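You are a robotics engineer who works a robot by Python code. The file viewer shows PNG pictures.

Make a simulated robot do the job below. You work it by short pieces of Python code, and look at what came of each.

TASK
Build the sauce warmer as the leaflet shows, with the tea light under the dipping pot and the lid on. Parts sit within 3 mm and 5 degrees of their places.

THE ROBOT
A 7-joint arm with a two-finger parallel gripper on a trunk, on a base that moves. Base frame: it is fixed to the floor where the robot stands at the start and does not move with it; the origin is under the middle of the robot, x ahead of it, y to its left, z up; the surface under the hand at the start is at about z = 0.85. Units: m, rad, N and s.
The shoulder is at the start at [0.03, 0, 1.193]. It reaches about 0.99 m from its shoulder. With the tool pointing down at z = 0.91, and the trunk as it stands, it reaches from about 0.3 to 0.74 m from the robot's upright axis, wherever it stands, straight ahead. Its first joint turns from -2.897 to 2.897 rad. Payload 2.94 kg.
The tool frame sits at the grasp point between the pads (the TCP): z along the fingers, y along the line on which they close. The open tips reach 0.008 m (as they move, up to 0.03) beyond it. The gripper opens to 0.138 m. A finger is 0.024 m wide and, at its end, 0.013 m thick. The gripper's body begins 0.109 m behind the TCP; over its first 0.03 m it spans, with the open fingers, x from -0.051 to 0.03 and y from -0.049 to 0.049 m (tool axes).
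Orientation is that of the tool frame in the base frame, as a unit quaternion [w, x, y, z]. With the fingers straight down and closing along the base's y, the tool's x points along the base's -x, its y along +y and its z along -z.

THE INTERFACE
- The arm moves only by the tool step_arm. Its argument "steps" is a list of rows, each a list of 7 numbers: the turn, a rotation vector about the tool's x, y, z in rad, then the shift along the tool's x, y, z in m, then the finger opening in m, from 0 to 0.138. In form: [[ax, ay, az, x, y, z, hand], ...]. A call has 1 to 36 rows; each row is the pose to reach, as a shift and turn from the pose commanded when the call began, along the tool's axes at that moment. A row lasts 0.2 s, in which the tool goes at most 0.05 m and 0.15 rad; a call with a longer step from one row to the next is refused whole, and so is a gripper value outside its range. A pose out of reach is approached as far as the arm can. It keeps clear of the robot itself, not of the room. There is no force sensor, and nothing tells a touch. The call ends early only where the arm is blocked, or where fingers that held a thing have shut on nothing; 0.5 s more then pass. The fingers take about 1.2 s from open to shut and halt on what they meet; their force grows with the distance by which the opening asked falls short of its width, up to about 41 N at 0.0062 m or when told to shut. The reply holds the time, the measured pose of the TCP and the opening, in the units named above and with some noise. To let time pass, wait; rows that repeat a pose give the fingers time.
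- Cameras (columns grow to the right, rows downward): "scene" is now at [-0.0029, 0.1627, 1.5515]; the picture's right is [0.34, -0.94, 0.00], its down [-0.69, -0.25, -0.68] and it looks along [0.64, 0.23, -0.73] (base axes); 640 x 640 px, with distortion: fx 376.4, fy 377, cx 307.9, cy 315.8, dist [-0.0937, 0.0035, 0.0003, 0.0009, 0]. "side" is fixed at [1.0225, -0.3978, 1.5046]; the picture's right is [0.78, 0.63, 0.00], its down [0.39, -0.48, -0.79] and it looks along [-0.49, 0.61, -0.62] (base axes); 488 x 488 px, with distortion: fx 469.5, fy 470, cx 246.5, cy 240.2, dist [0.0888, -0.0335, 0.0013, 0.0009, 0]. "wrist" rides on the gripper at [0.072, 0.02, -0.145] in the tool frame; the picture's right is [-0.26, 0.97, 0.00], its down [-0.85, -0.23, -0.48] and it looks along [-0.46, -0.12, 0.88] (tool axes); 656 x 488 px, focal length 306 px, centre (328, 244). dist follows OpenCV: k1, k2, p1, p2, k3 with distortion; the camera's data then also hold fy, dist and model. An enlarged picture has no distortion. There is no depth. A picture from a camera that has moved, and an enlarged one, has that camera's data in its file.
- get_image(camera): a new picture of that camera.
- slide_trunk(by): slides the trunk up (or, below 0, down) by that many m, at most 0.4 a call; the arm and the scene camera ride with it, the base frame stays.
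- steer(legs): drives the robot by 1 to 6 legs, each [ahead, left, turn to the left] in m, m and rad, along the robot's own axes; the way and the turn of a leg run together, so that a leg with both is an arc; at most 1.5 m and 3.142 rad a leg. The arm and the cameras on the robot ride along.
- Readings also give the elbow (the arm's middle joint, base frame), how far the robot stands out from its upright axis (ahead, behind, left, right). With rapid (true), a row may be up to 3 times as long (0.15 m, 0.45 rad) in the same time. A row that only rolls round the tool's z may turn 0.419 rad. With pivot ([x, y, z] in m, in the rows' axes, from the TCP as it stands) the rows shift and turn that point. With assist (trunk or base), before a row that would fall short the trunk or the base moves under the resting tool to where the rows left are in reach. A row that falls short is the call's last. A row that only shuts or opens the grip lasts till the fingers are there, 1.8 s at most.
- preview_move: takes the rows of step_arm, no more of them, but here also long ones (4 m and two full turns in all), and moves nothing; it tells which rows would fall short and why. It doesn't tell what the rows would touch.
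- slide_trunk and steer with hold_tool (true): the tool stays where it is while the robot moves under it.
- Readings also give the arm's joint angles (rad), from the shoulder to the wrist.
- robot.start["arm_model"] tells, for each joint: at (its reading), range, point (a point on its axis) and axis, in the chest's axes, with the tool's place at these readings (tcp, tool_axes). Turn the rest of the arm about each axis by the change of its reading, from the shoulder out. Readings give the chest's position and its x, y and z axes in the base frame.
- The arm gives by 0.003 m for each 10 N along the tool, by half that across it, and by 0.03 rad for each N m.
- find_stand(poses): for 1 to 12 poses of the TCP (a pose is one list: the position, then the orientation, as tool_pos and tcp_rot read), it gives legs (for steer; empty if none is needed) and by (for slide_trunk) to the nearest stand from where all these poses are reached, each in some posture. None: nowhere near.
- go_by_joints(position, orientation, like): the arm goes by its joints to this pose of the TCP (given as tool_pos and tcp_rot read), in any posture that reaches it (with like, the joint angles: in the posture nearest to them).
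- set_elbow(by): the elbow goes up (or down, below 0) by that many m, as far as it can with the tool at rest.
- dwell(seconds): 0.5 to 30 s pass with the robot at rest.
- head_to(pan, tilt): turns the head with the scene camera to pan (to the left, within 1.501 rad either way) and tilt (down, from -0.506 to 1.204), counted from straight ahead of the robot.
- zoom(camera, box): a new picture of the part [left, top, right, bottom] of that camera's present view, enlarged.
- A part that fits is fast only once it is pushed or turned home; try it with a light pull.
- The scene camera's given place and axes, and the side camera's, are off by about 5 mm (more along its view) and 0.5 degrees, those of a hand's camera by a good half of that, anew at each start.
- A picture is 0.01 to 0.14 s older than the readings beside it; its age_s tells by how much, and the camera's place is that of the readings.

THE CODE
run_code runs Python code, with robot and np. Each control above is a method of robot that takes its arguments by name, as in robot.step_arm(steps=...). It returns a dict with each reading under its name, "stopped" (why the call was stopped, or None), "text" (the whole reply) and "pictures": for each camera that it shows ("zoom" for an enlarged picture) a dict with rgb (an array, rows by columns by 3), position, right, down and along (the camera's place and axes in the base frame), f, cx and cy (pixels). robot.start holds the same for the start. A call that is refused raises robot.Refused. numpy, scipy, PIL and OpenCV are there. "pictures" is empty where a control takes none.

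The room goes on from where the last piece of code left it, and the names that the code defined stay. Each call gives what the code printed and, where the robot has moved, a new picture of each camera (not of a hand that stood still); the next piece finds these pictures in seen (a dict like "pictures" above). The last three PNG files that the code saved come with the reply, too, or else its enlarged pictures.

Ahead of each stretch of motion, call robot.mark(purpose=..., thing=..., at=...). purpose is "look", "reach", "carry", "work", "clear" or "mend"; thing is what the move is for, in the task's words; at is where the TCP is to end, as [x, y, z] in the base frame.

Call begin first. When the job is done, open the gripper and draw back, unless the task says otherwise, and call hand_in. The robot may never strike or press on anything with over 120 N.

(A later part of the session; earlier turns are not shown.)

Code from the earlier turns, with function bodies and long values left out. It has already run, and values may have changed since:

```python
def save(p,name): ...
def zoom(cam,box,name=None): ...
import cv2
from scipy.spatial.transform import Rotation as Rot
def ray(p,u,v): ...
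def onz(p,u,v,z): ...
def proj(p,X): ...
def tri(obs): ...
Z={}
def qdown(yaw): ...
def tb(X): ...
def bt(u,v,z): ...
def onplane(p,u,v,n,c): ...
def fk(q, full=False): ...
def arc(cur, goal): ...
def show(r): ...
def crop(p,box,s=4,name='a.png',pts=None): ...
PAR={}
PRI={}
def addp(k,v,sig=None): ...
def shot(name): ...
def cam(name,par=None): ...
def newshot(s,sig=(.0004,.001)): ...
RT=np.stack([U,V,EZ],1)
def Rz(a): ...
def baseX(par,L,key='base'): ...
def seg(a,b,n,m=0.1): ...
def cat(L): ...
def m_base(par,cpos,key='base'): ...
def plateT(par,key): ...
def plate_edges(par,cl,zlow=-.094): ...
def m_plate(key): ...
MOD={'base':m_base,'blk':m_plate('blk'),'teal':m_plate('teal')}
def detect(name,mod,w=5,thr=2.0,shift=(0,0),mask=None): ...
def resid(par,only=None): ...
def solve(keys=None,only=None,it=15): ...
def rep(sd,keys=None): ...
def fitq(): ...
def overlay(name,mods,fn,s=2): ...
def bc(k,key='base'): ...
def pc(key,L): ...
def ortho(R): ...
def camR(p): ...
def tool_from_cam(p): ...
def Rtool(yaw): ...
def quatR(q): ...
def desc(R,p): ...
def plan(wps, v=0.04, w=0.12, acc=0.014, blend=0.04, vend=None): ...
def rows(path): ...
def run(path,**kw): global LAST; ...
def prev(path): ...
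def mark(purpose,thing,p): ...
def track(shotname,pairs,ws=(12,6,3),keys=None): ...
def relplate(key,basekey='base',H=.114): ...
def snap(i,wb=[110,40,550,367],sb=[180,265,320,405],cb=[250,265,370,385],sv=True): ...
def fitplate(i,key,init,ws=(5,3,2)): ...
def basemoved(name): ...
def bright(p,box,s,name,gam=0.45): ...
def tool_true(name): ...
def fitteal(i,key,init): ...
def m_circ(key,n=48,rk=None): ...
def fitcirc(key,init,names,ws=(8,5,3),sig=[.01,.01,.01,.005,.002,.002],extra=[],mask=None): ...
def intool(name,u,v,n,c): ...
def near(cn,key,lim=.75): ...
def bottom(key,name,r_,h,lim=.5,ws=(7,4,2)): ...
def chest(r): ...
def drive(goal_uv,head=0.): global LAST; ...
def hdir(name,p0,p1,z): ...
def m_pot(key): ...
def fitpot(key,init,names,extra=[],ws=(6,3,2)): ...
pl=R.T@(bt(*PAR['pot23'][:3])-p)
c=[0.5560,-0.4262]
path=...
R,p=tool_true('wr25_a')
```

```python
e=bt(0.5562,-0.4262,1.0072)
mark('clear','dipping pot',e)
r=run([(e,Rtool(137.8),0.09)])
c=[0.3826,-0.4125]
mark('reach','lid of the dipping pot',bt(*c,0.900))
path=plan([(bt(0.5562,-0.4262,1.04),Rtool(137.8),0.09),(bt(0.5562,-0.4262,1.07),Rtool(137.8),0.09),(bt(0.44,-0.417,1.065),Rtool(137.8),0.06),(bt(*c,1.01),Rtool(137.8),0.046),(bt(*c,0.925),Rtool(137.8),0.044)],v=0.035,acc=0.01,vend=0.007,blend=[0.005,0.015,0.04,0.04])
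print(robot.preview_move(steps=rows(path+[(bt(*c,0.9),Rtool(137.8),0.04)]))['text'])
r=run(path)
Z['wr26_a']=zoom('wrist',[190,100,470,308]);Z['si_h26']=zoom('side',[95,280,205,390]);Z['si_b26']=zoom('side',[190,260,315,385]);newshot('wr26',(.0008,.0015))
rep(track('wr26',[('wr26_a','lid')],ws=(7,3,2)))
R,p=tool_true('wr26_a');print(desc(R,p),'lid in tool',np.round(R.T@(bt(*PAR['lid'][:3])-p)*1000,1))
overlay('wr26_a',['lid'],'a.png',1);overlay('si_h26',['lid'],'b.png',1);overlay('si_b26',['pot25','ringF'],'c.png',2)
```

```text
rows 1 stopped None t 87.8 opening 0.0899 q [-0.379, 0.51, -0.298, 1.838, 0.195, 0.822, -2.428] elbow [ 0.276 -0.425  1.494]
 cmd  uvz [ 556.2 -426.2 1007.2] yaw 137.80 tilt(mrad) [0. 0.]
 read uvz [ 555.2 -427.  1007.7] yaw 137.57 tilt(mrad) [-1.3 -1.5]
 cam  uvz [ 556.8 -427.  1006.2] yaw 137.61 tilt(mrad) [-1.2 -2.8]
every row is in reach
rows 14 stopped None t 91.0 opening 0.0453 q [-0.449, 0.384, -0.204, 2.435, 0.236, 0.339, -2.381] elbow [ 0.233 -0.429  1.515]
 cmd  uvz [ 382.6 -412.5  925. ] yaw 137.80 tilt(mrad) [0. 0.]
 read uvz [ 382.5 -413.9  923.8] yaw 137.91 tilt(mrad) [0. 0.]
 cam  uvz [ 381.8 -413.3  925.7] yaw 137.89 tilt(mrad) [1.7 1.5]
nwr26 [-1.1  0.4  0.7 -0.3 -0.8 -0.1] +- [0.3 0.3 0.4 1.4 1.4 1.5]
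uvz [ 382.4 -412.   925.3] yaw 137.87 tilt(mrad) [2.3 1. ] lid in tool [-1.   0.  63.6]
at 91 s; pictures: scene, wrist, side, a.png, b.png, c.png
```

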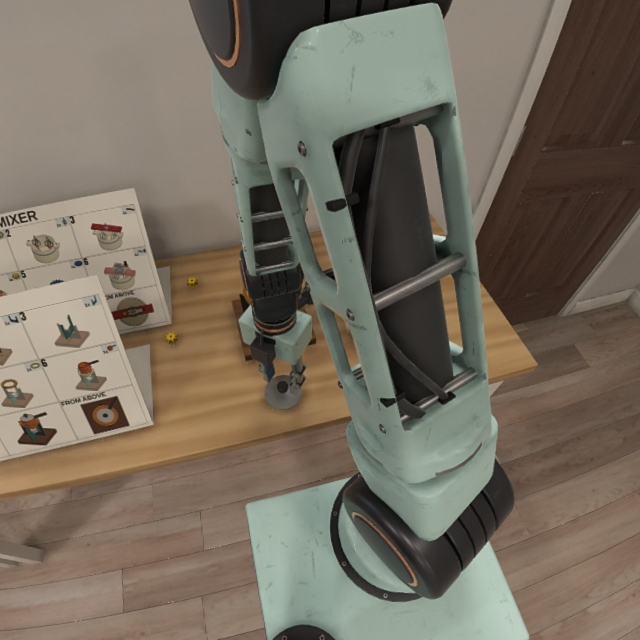

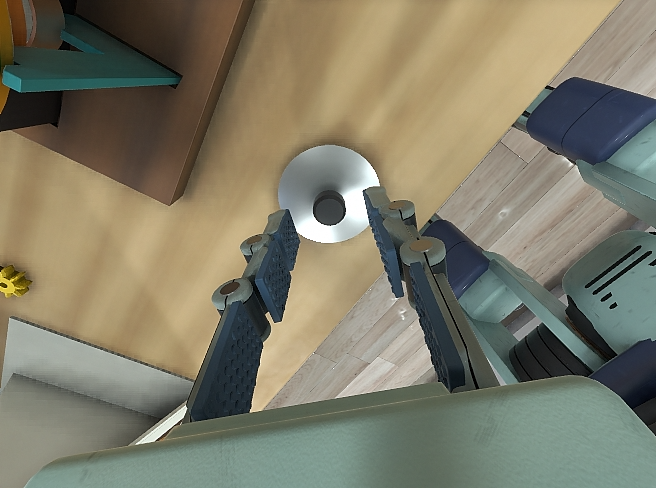

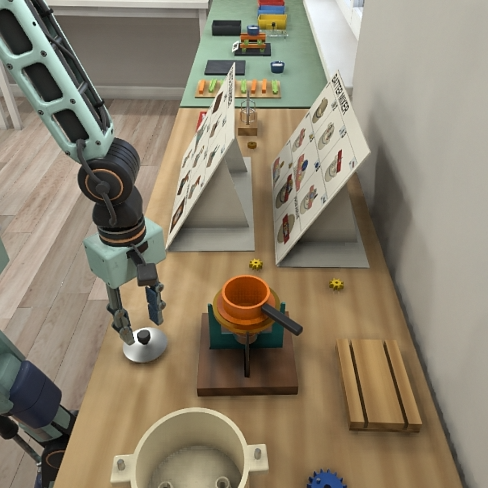

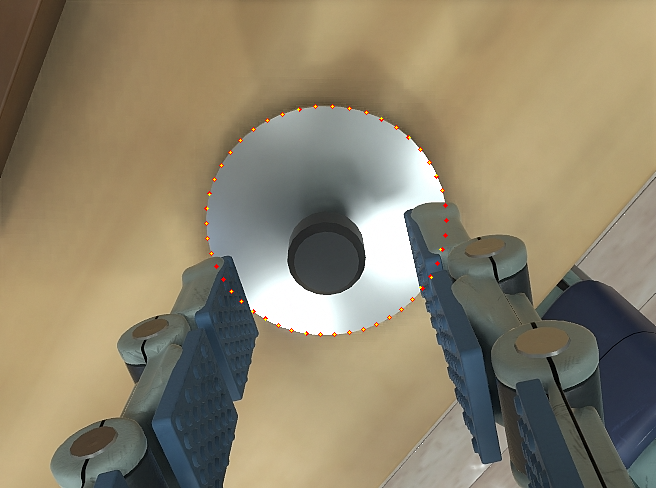

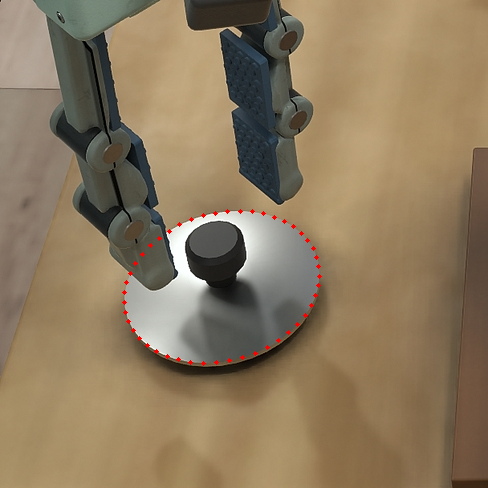

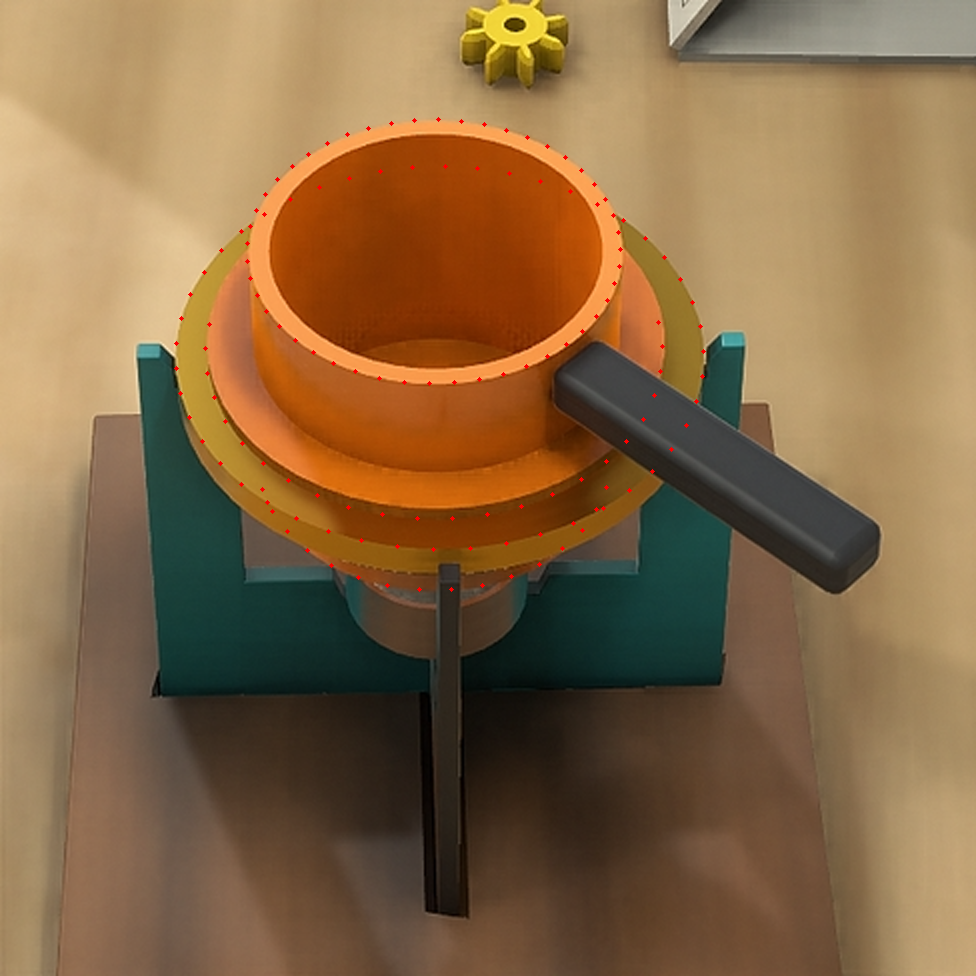

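```python
c=[0.3824,-0.4114]
g=bt(*c,0.901)
mark('reach','lid of the dipping pot',g)
path=plan([(g,Rtool(137.8),0.034)],v=0.015,acc=0.01,vend=0.005)
path.append((g,Rtool(137.8),0.014))
r=run(path)
assert 0.017<r['opening']<0.026
c2=[0.5553,-0.4252]
mark('carry','lid of the dipping pot',bt(*c2,1.044))
path=plan([(bt(*c,0.93),Rtool(137.8),0.014),(bt(0.39,-0.412,1.085),Rtool(137.8),0.014),(bt(*c2,1.085),Rtool(137.8),0.014),(bt(*c2,1.055),Rtool(137.8),0.014)],v=0.035,acc=0.008,vend=0.005,blend=[0.01,0.07,0.025])
r=run(path)
snap(27,wb=[150,20,510,288],sb=[180,235,320,375],cb=[210,240,340,370],sv=False)
track('wr27',[('wr27_a','base')],ws=(6,3,2));track('sc27',[('sc27_a','base')],ws=(8,4,2))
fitpot('potF',PAR['pot25'][:3],['si_b26'],ws=(3,2))
R,p=tool_true('wr27_a');print(desc(R,p));X=tb(p+R@[0,0.0007,0.0396])
fitcirc('lid27',list(X)+[.0371],['wr27_a','si_h27','sc27_a'],ws=(4,3,2),sig=[.003,.003,.003,.0001,.05,.05])
ll=R.T@(bt(*PAR['lid27'][:3])-p);print(ll)
overlay('wr27_a',['lid27','base'],'a.png',1);overlay('si_h27',['lid27','potF'],'b.png',2);overlay('sc27_a',['lid27','potF'],'c.png',1)
```

```text
rows 5 stopped None t 93.2 opening 0.0223 q [-0.401, 0.463, -0.15, 2.431, 0.267, 0.265, -2.407] elbow [ 0.262 -0.422  1.502]
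 cmd  uvz [ 382.4 -411.4  901. ] yaw 137.80 tilt(mrad) [0. 0.]
 read uvz [ 382.2 -413.1  899.4] yaw 137.80 tilt(mrad) [1.3 1.5]
 cam  uvz [ 382.8 -412.5  900.4] yaw 137.87 tilt(mrad) [1.1 4.2]
rows 16 stopped None t 96.7 opening 0.0223 q [-0.426, 0.442, -0.353, 1.791, 0.185, 0.946, -2.421] elbow [ 0.253 -0.427  1.505]
 cmd  uvz [ 555.3 -425.2 1055. ] yaw 137.80 tilt(mrad) [0. 0.]
 read uvz [ 556.2 -425.9 1055.4] yaw 137.91 tilt(mrad) [1.3 1.5]
 cam  uvz [ 557.2 -425.2 1055.3] yaw 137.87 tilt(mrad) [-0.   0.9]
potF [ 554.3 -424.8 1002.8    1.7    3.1] +- [0.1 1.  1.1 5.1 6.5]
uvz [ 556.5 -423.3 1055.6] yaw 137.86 tilt(mrad) [1.9 1.6]
lid27 [ 555.9 -423.5 1016.8   37.1   11.3  -17.1] +- [0.1 0.1 0.2 0.1 7.8 6.7]
   wr27_a 38 0.45   si_h27 38 0.82   sc27_a 39 0.38
[-0.0002  0.0006  0.0388]
at 97 s; pictures: scene, wrist, side, a.png, b.png, c.png
```

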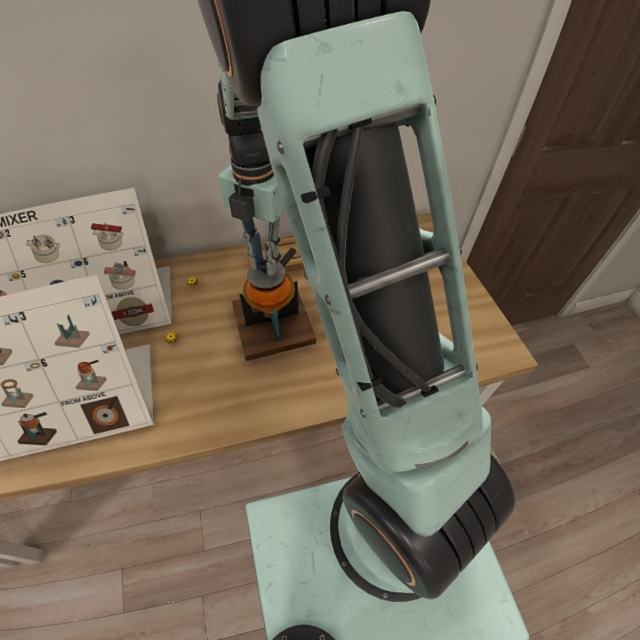

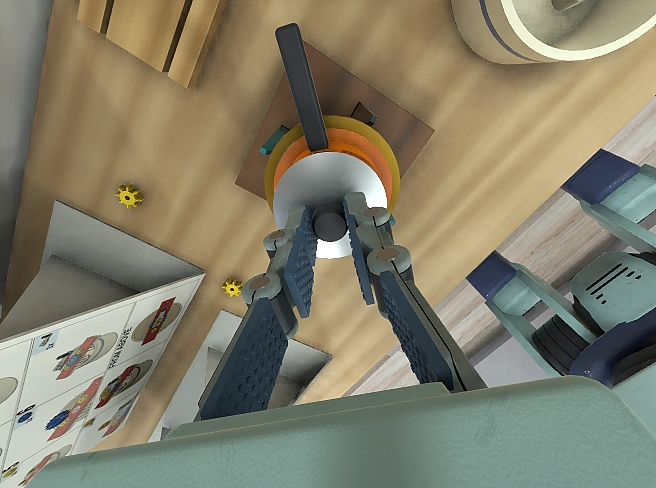

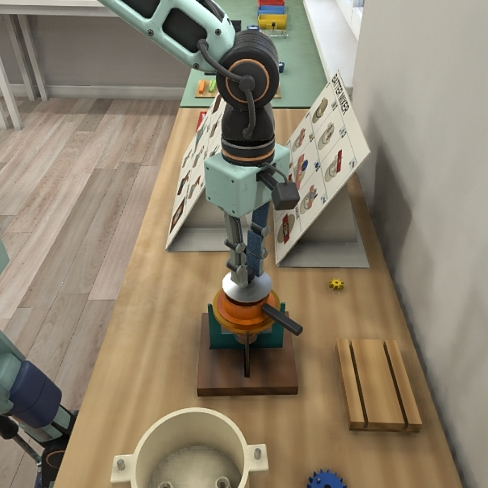

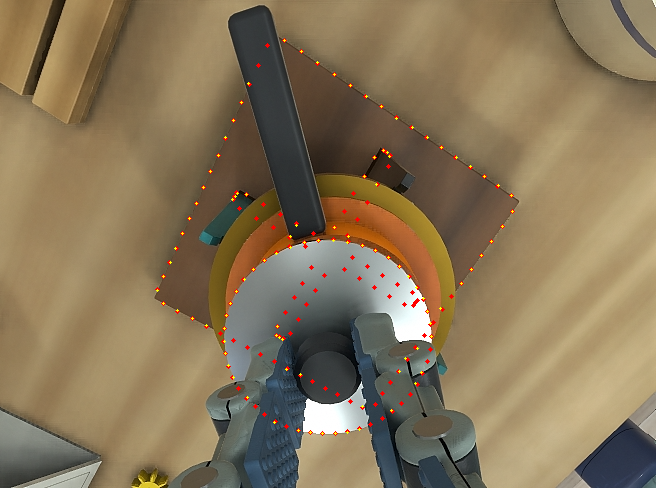

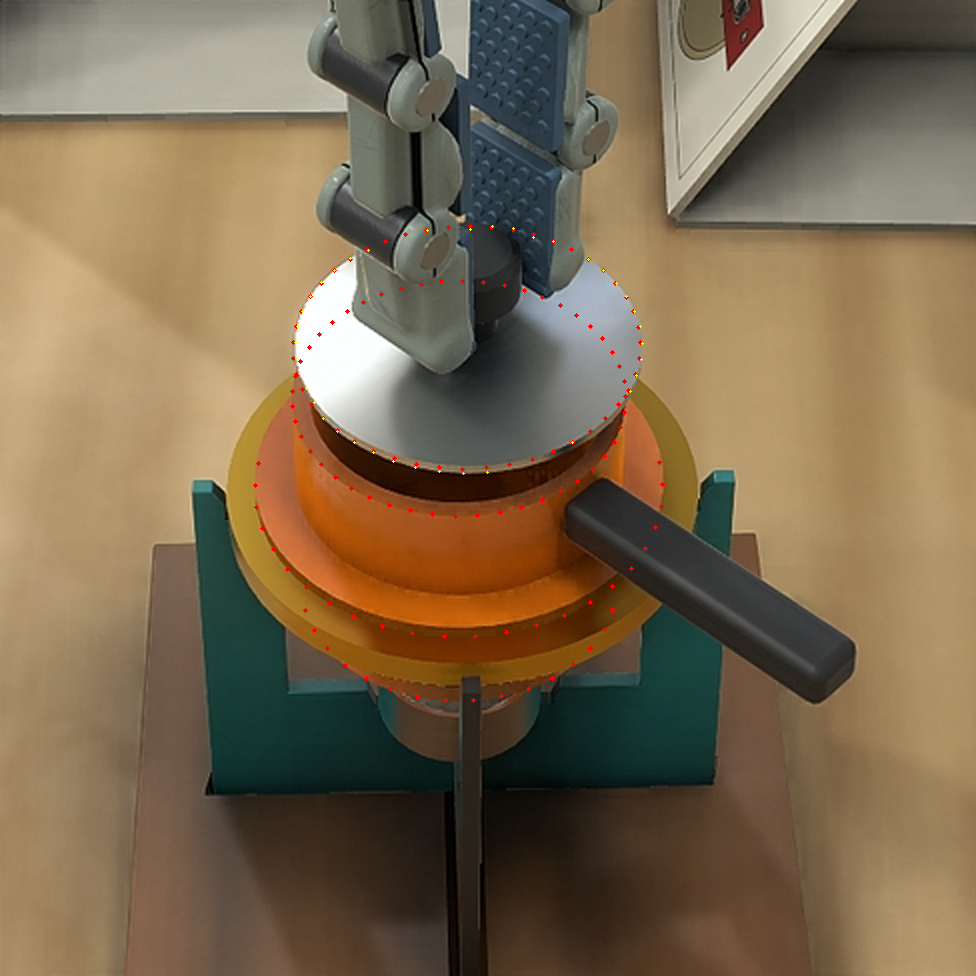

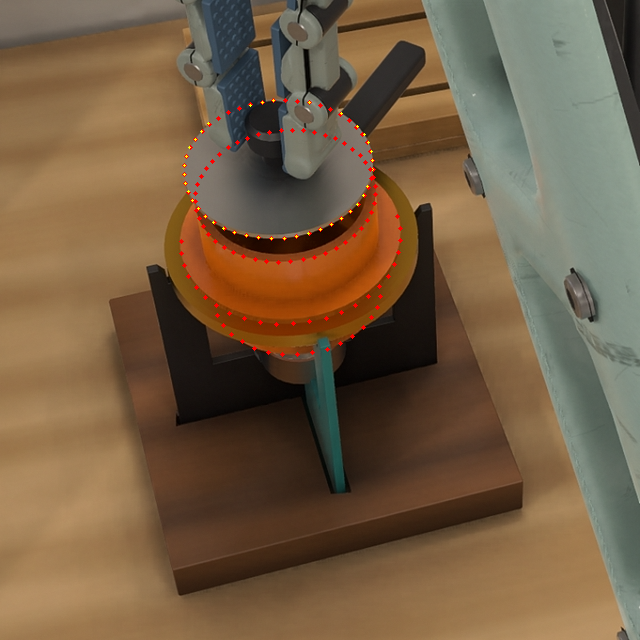

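```python
c2=[0.5540,-0.4264]
mark('carry','lid of the dipping pot',bt(*c2,1.042))
path=plan([(bt(*c2,1.052),Rtool(137.8),0.014),(bt(*c2,1.042),Rtool(137.8),0.014)],v=0.004,acc=0.004,vend=0.002,blend=0.001)
r=run(path)
def lidcheck(i):
    snap(i,wb=[150,20,510,288],sb=[180,235,320,375],cb=[210,240,340,370],sv=False)
    track('wr%d'%i,[('wr%d_a'%i,'base')],ws=(6,3,2));track('sc%d'%i,[('sc%d_a'%i,'base')],ws=(8,4,2))
    R,p=tool_true('wr%d_a'%i);print(desc(R,p));X=tb(p+R@ll);print(X)
    k='lid%d'%i
    fitcirc(k,list(X)+[.0371],['wr%d_a'%i,'si_h%d'%i,'sc%d_a'%i],ws=(3,2,2),sig=[.003,.003,.003,.0001,.05,.05])
    overlay('wr%d_a'%i,[k,'ringF'],'a.png',1);overlay('si_h%d'%i,[k,'potF','t16'],'b.png',2);overlay('sc%d_a'%i,[k,'potF'],'c.png',1)
lidcheck(28)
```

```text
rows 5 stopped None t 97.9 opening 0.0223 q [-0.417, 0.454, -0.346, 1.812, 0.192, 0.911, -2.429] elbow [ 0.255 -0.426  1.504]
 cmd  uvz [ 554.  -426.4 1042. ] yaw 137.80 tilt(mrad) [0. 0.]
 read uvz [ 554.5 -427.2 1042.5] yaw 137.80 tilt(mrad) [0. 0.]
 cam  uvz [ 554.9 -426.  1042.9] yaw 137.78 tilt(mrad) [2.2 0.2]
uvz [ 554.5 -425.1 1043.1] yaw 137.79 tilt(mrad) [3.2 0.5]
[ 0.554  -0.4253  1.0043]
lid28 [ 554.  -425.3 1004.7   37.1   10.5  -24.2] +- [0.1 0.1 0.2 0.1 8.8 7.1]
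   wr28_a 38 0.49   si_h28 35 1.02   sc28_a 40 0.43
at 98 s; pictures: scene, wrist, side, a.png, b.png, c.png
```

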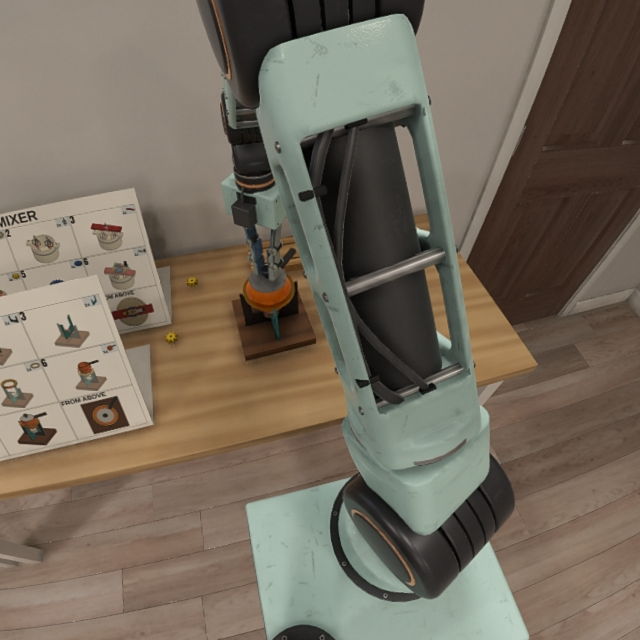

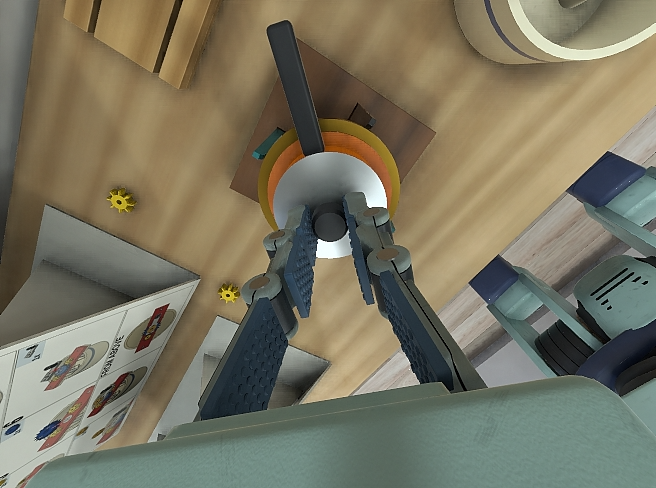

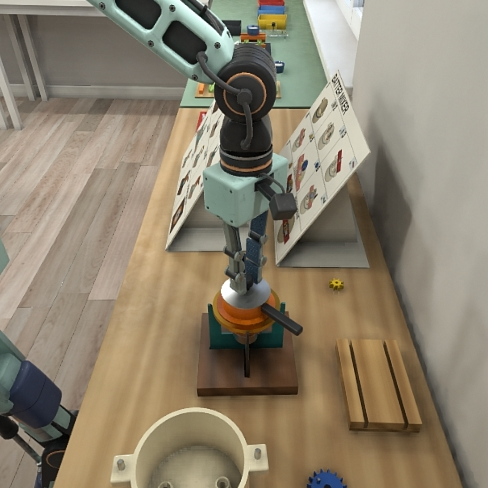

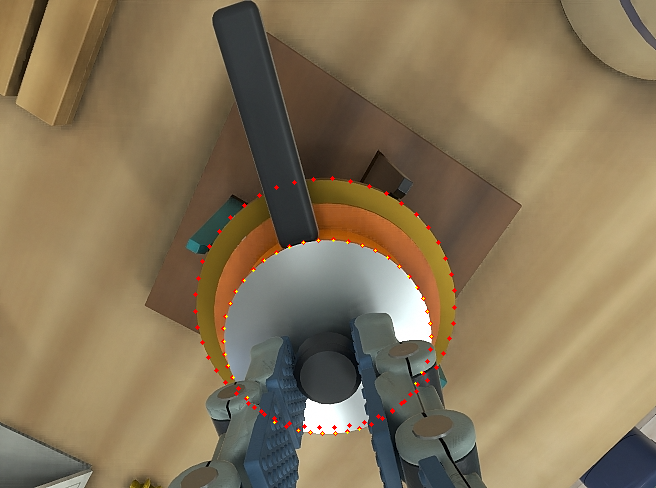

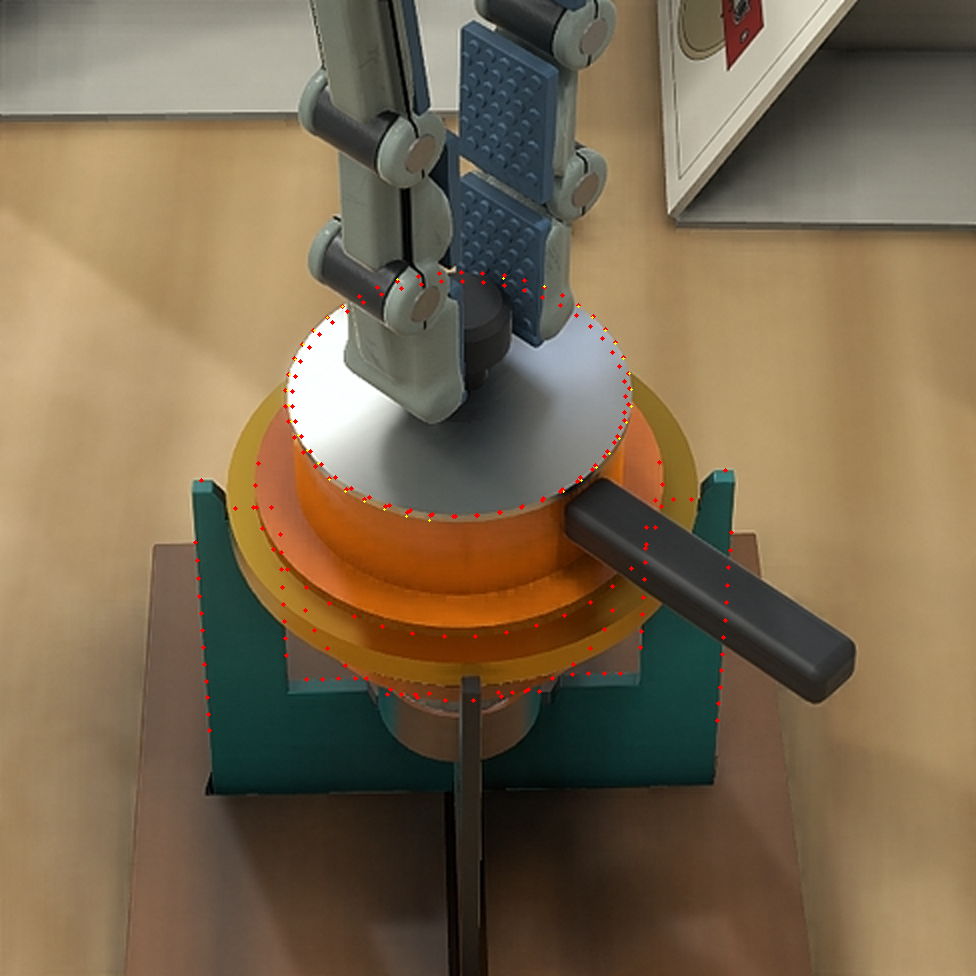

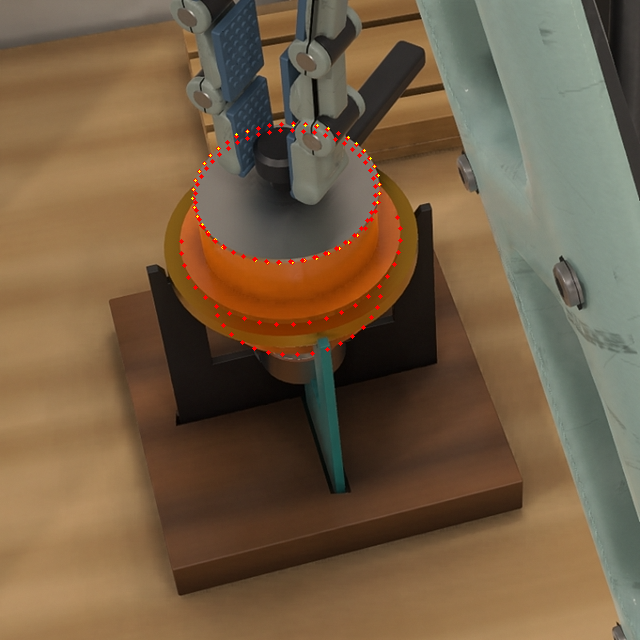

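```python
mark('work','press the lid home on the dipping pot',bt(*c2,1.0398))
r=run([(bt(*c2,1.0408),Rtool(137.8),0.014),(bt(*c2,1.0398),Rtool(137.8),0.014)])
lidcheck(29)
```

```text
rows 2 stopped None t 98.5 opening 0.0223 q [-0.415, 0.456, -0.344, 1.81, 0.192, 0.911, -2.429] elbow [ 0.26  -0.427  1.502]
 cmd  uvz [ 554.  -426.4 1039.8] yaw 137.80 tilt(mrad) [0. 0.]
 read uvz [ 554.6 -427.2 1042.5] yaw 137.80 tilt(mrad) [1.3 1.5]
 cam  uvz [ 554.9 -426.  1042.9] yaw 137.78 tilt(mrad) [2.2 0.7]
uvz [ 554.6 -425.1 1043. ] yaw 137.79 tilt(mrad) [3.1 1. ]
[ 0.554  -0.4253  1.0042]
lid29 [ 554.1 -425.3 1004.6   37.1    8.1  -20.4] +- [0.1 0.1 0.2 0.1 8.7 7. ]
   wr29_a 37 0.43   si_h29 36 0.95   sc29_a 40 0.32
at 99 s; pictures: scene, wrist, side, a.png, b.png, c.png
```

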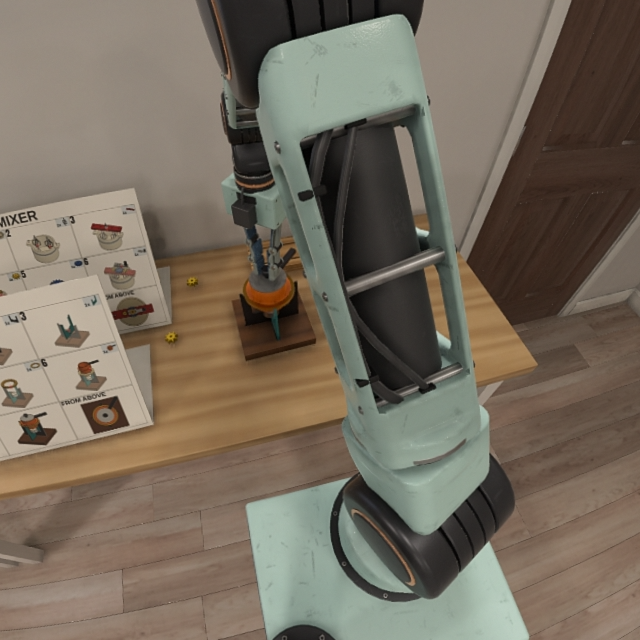

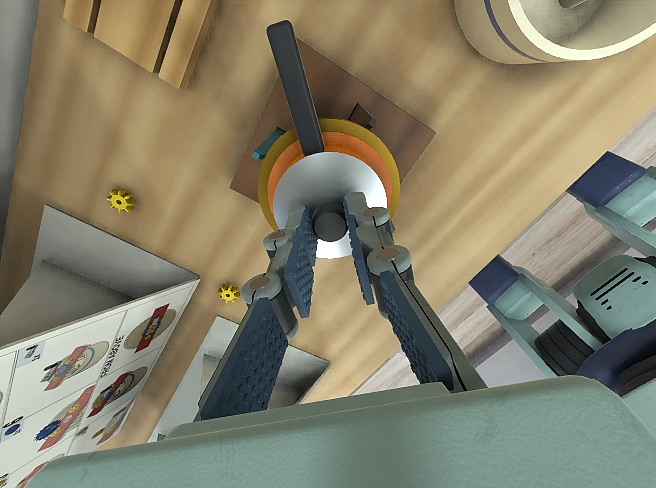

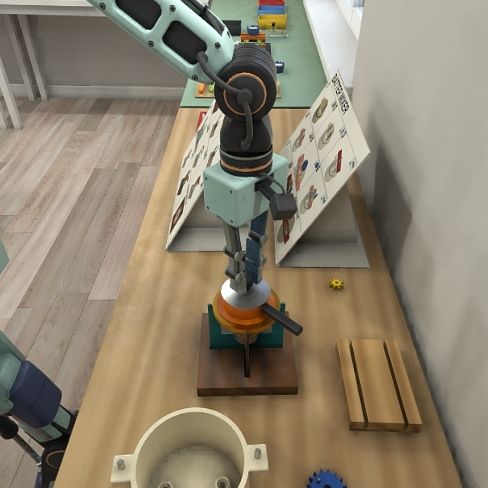

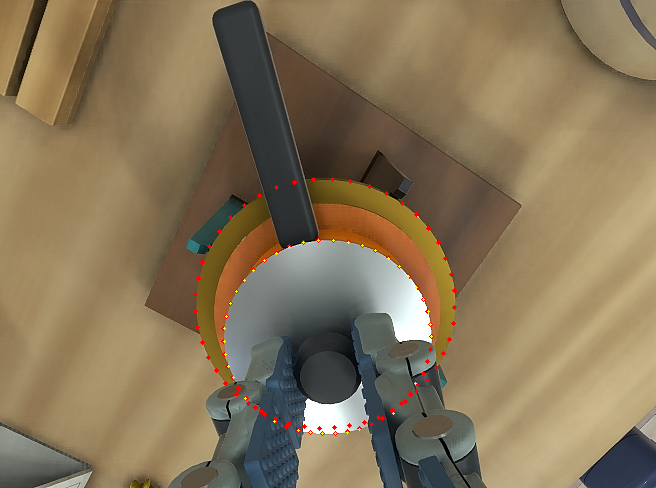

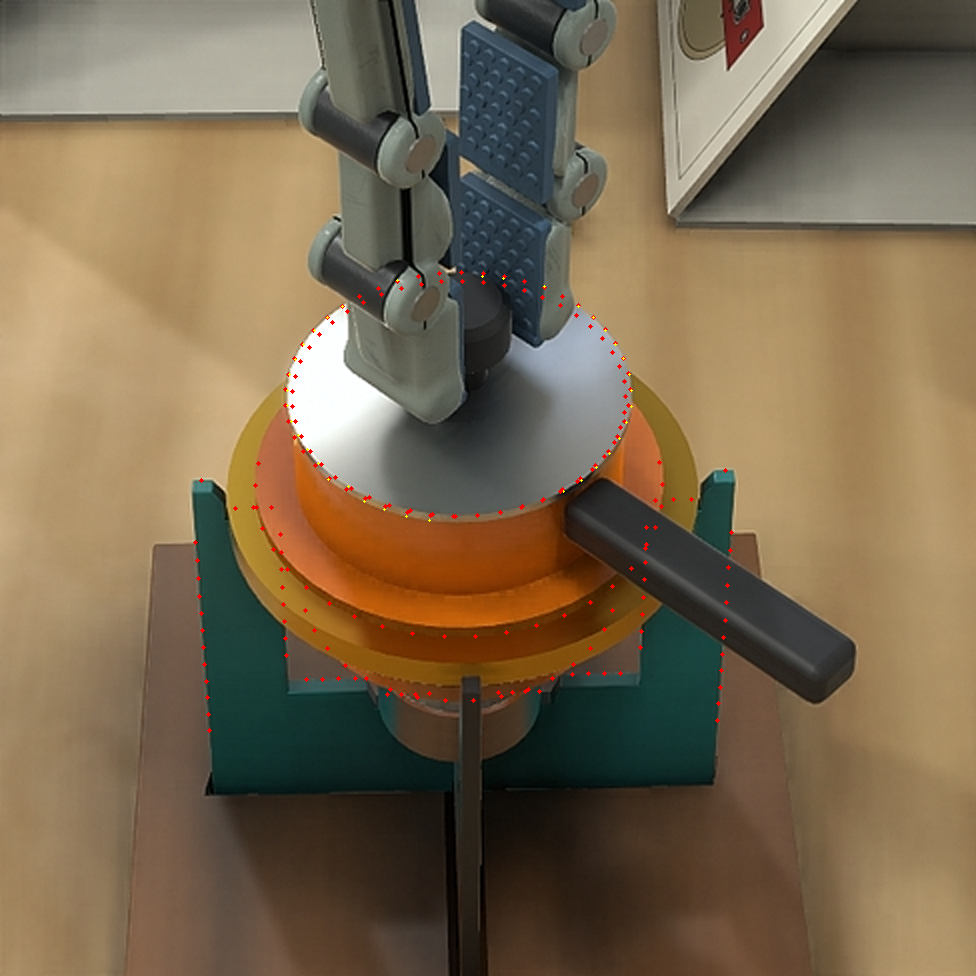

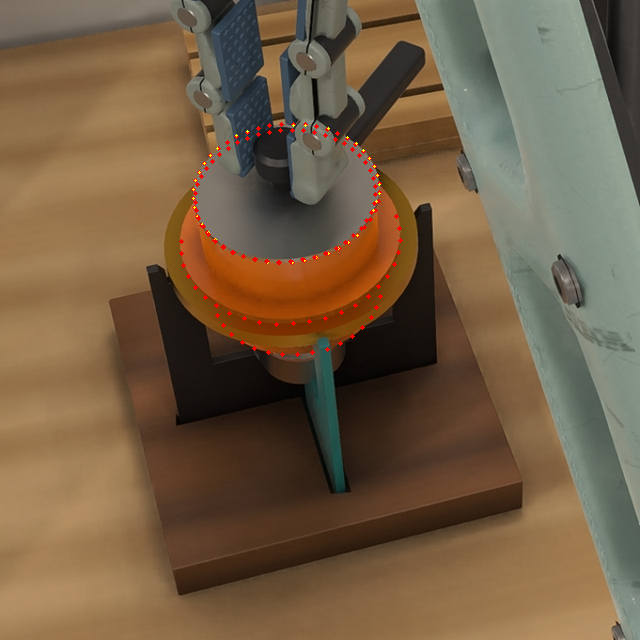

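```python
e=bt(0.50,-0.43,1.19)
mark('clear','lid of the dipping pot',e)
r=run([(bt(*c2,1.0422),Rtool(137.8),0.014),(bt(*c2,1.0422),Rtool(137.8),0.042)])
path=plan([(bt(*c2,1.10),Rtool(137.8),0.07),(e,Rtool(137.8),0.138)],v=0.035,acc=0.01,blend=0.025)
r=run(path)
snap(30,wb=[170,0,430,193],sb=[185,260,320,395],cb=[210,240,340,370],sv=False)
track('wr30',[('wr30_a','base')],ws=(7,3,2));track('sc30',[('sc30_a','base')],ws=(8,4,2))
N=['wr30_a','si_h30','sc30_a']
basemoved('si_h30')
fitcirc('lidE',list(PAR['lid29'][:3])+[.0371],N,ws=(3,2),sig=[.003,.003,.003,.0001,.05,.05])
fitcirc('ringE',list(PAR['ringF'][:3])+[.052],N,ws=(3,2),sig=[.003,.003,.003,.0001,.05,.05])
fitcirc('flangeE',list(PAR['potF'][:2])+[.976,.045],N,ws=(3,2),sig=[.003,.003,.003,.0001,.05,.05])
addp('tE',PAR['t16'].copy(),[.003,.003,.003,.03,.01,.02]);MOD['tE']=m_plate('tE')
addp('bE',PAR['b16'].copy(),[.003,.003,.003,.03,.01,.02]);MOD['bE']=m_plate('bE')
rep(track('x',[(n,k) for n in N for k in ('tE','bE')],ws=(3,2),keys=['tE','bE']));relplate('tE');relplate('bE')
print('base',PAR['base'])
save(Z['wr30_a'],'a.png');save(Z['si_h30'],'b.png');save(Z['sc30_a'],'c.png')
```

```text
rows 2 stopped None t 99.2 opening 0.0426 q [-0.415, 0.456, -0.344, 1.812, 0.192, 0.909, -2.429] elbow [ 0.26  -0.427  1.502]
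 cmd  uvz [ 554.  -426.4 1042.2] yaw 137.80 tilt(mrad) [0. 0.]
 read uvz [ 555.2 -428.2 1042.6] yaw 137.80 tilt(mrad) [1.3 1.5]
 cam  uvz [ 556.  -425.5 1043.4] yaw 137.87 tilt(mrad) [0.8 1.3]
rows 9 stopped None t 101.5 opening 0.1381 q [-0.464, 0.136, -0.344, 1.78, 0.051, 1.234, -2.307] elbow [ 0.16  -0.465  1.545]
 cmd  uvz [ 500. -430. 1190.] yaw 137.80 tilt(mrad) [0. 0.]
 read uvz [ 500.6 -430.3 1190.4] yaw 137.69 tilt(mrad) [-0.3  2.8]
 cam  uvz [ 499.2 -430.3 1190.1] yaw 137.82 tilt(mrad) [0.1 1.1]
base shift [-0.02 -0.22  0.03  0.34]
lidE [ 554.4 -425.4 1005.    37.1   -0.6    5.5] +- [0.1 0.1 0.2 0.1 5.8 6. ]
   wr30_a 48 0.39   si_h30 48 0.33   sc30_a 45 0.39
ringE [ 554.9 -425.   975.9   52.     2.9    8.6] +- [0.1 0.1 0.2 0.1 5.3 6.1]
   wr30_a 46 0.28   si_h30 36 0.26   sc30_a 32 0.29
flangeE [ 554.1 -424.6  978.1   45.   -12.5    7.5] +- [0.1 0.1 0.3 0.1 7.9 8.1]
   wr30_a 42 0.2   si_h30 32 0.26   sc30_a 28 0.8
tE [  555.2  -424.3   975.7     2.      0.2 -1521.9] +- [0.3 0.2 0.4 4.7 4.8 2.7]
bE [ 555.6 -424.9  975.2    3.    -1.3   47.3] +- [0.3 0.3 0.5 5.5 5.  3.1]
bot+ [ 60.42   0.23 -12.87]
bot- [-59.58  -0.22 -12.84]
botc [  0.42   0.01 -12.86]
top [  0.45  -0.22 101.14]
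bot+ [  0.3   59.38 -13.26]
bot- [  0.56 -60.62 -13.41]
botc [  0.43  -0.62 -13.33]
top [  0.77  -0.77 100.67]
base [ 0.5548 -0.4241  0.8745  0.0451]
at 101 s; pictures: scene, wrist, side, a.png, b.png, c.png
```

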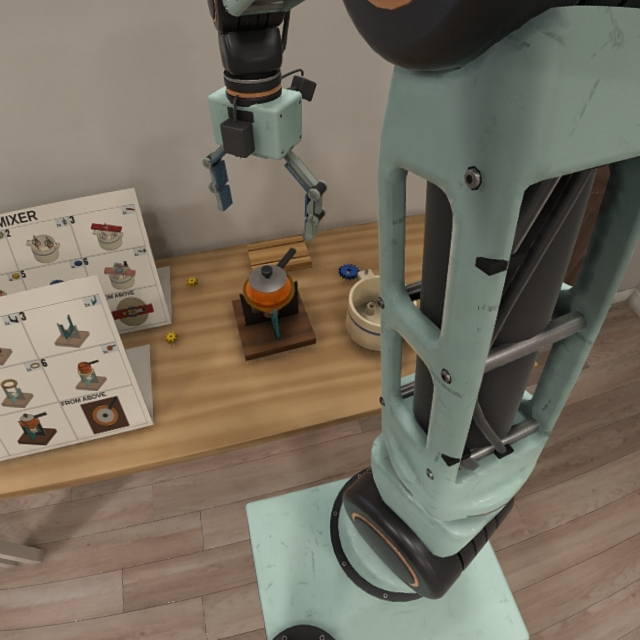

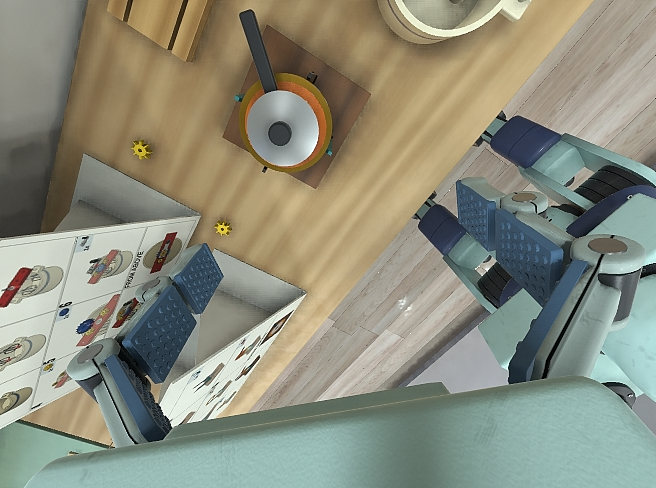

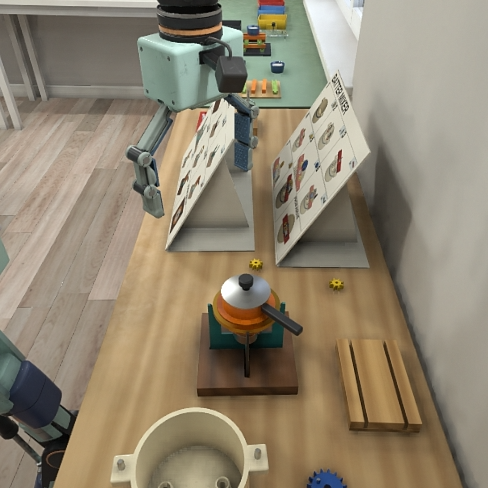

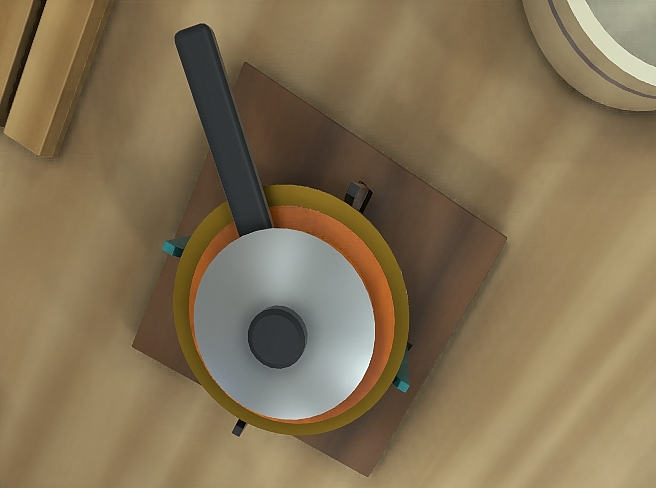

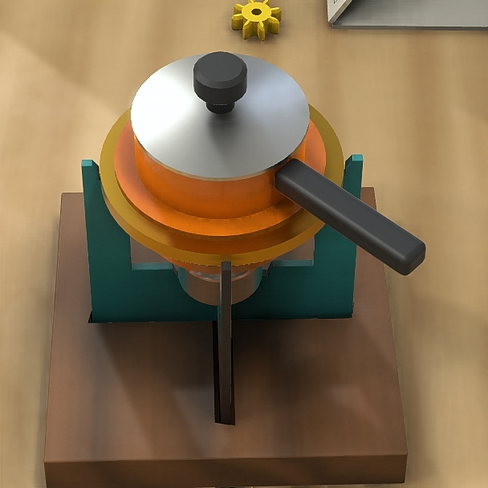

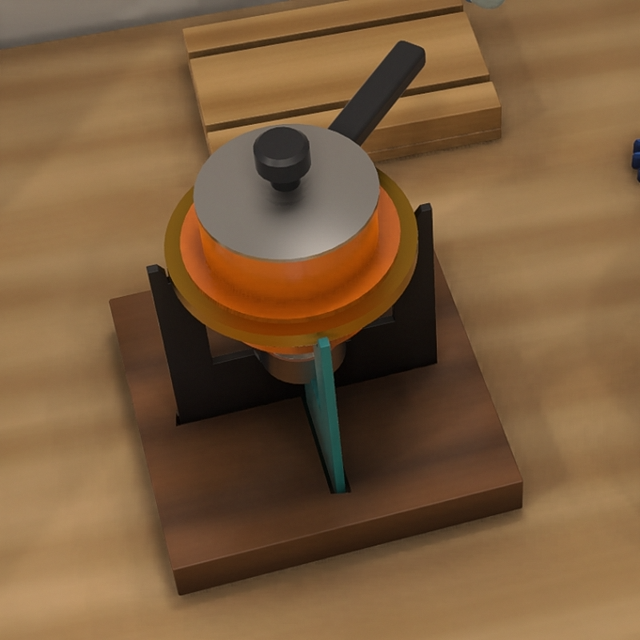

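```python
Hm=cv2.getPerspectiveTransform(np.float32([(162,206),(480,103),(515,395),(206,501)]),np.float32([(-1,1),(1,1),(1,-1),(-1,-1)]))
q=cv2.perspectiveTransform(np.float32([[(473,113),(342,302)]]),Hm)[0];d=q[0]-q[1];print('leaflet handle from black plate',np.degrees(np.arctan2(d[1],d[0])))
X=tb(onz(cam('wr30_a'),192,30,0.999));d=X[:2]-PAR['potF'][:2];print('built',np.degrees(np.arctan2(d[1],d[0])-PAR['base'][3])+90,np.linalg.norm(d))
cen=bt(.554,-.4235,.9028)
def mk(a,X): return True
addp('teaB',[.554,-.4235,.9028,.0192,0,0],[.003,.003,.0005,.0001,.005,.005]);MOD['teaB']=m_circ('teaB')
rep(track('x',[(n,'teaB',near(n,'teaB',.4)) for n in ('si_h30','sc30_a')],ws=(4,2),keys=['teaB']))
overlay('sc30_a',['teaB'],'a.png',1)
```

```text
leaflet handle from black plate 44.778637
built 44.77417005357039 0.10310310157211262
teaB [ 554.1 -423.9  902.9   19.2    0.1    0. ] +- [0.3 0.3 0.3 0.1 5.  5. ]
at 101 s; pictures: a.png
```

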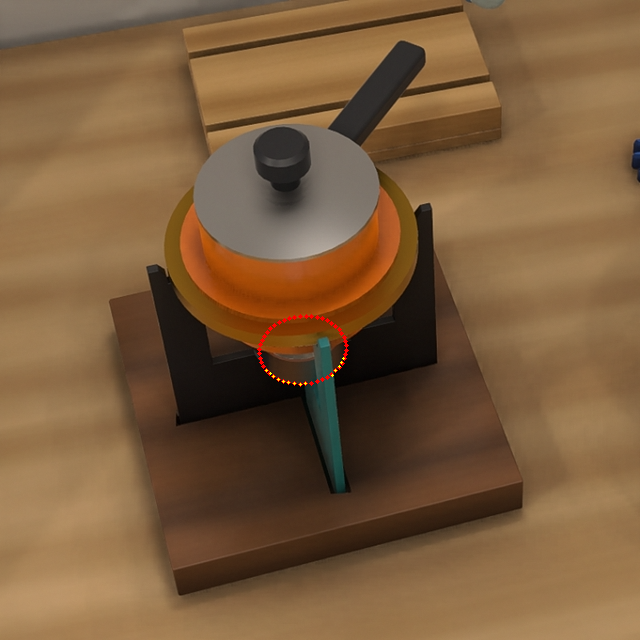

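Request:
hand_in()

```text
Handed in.
```

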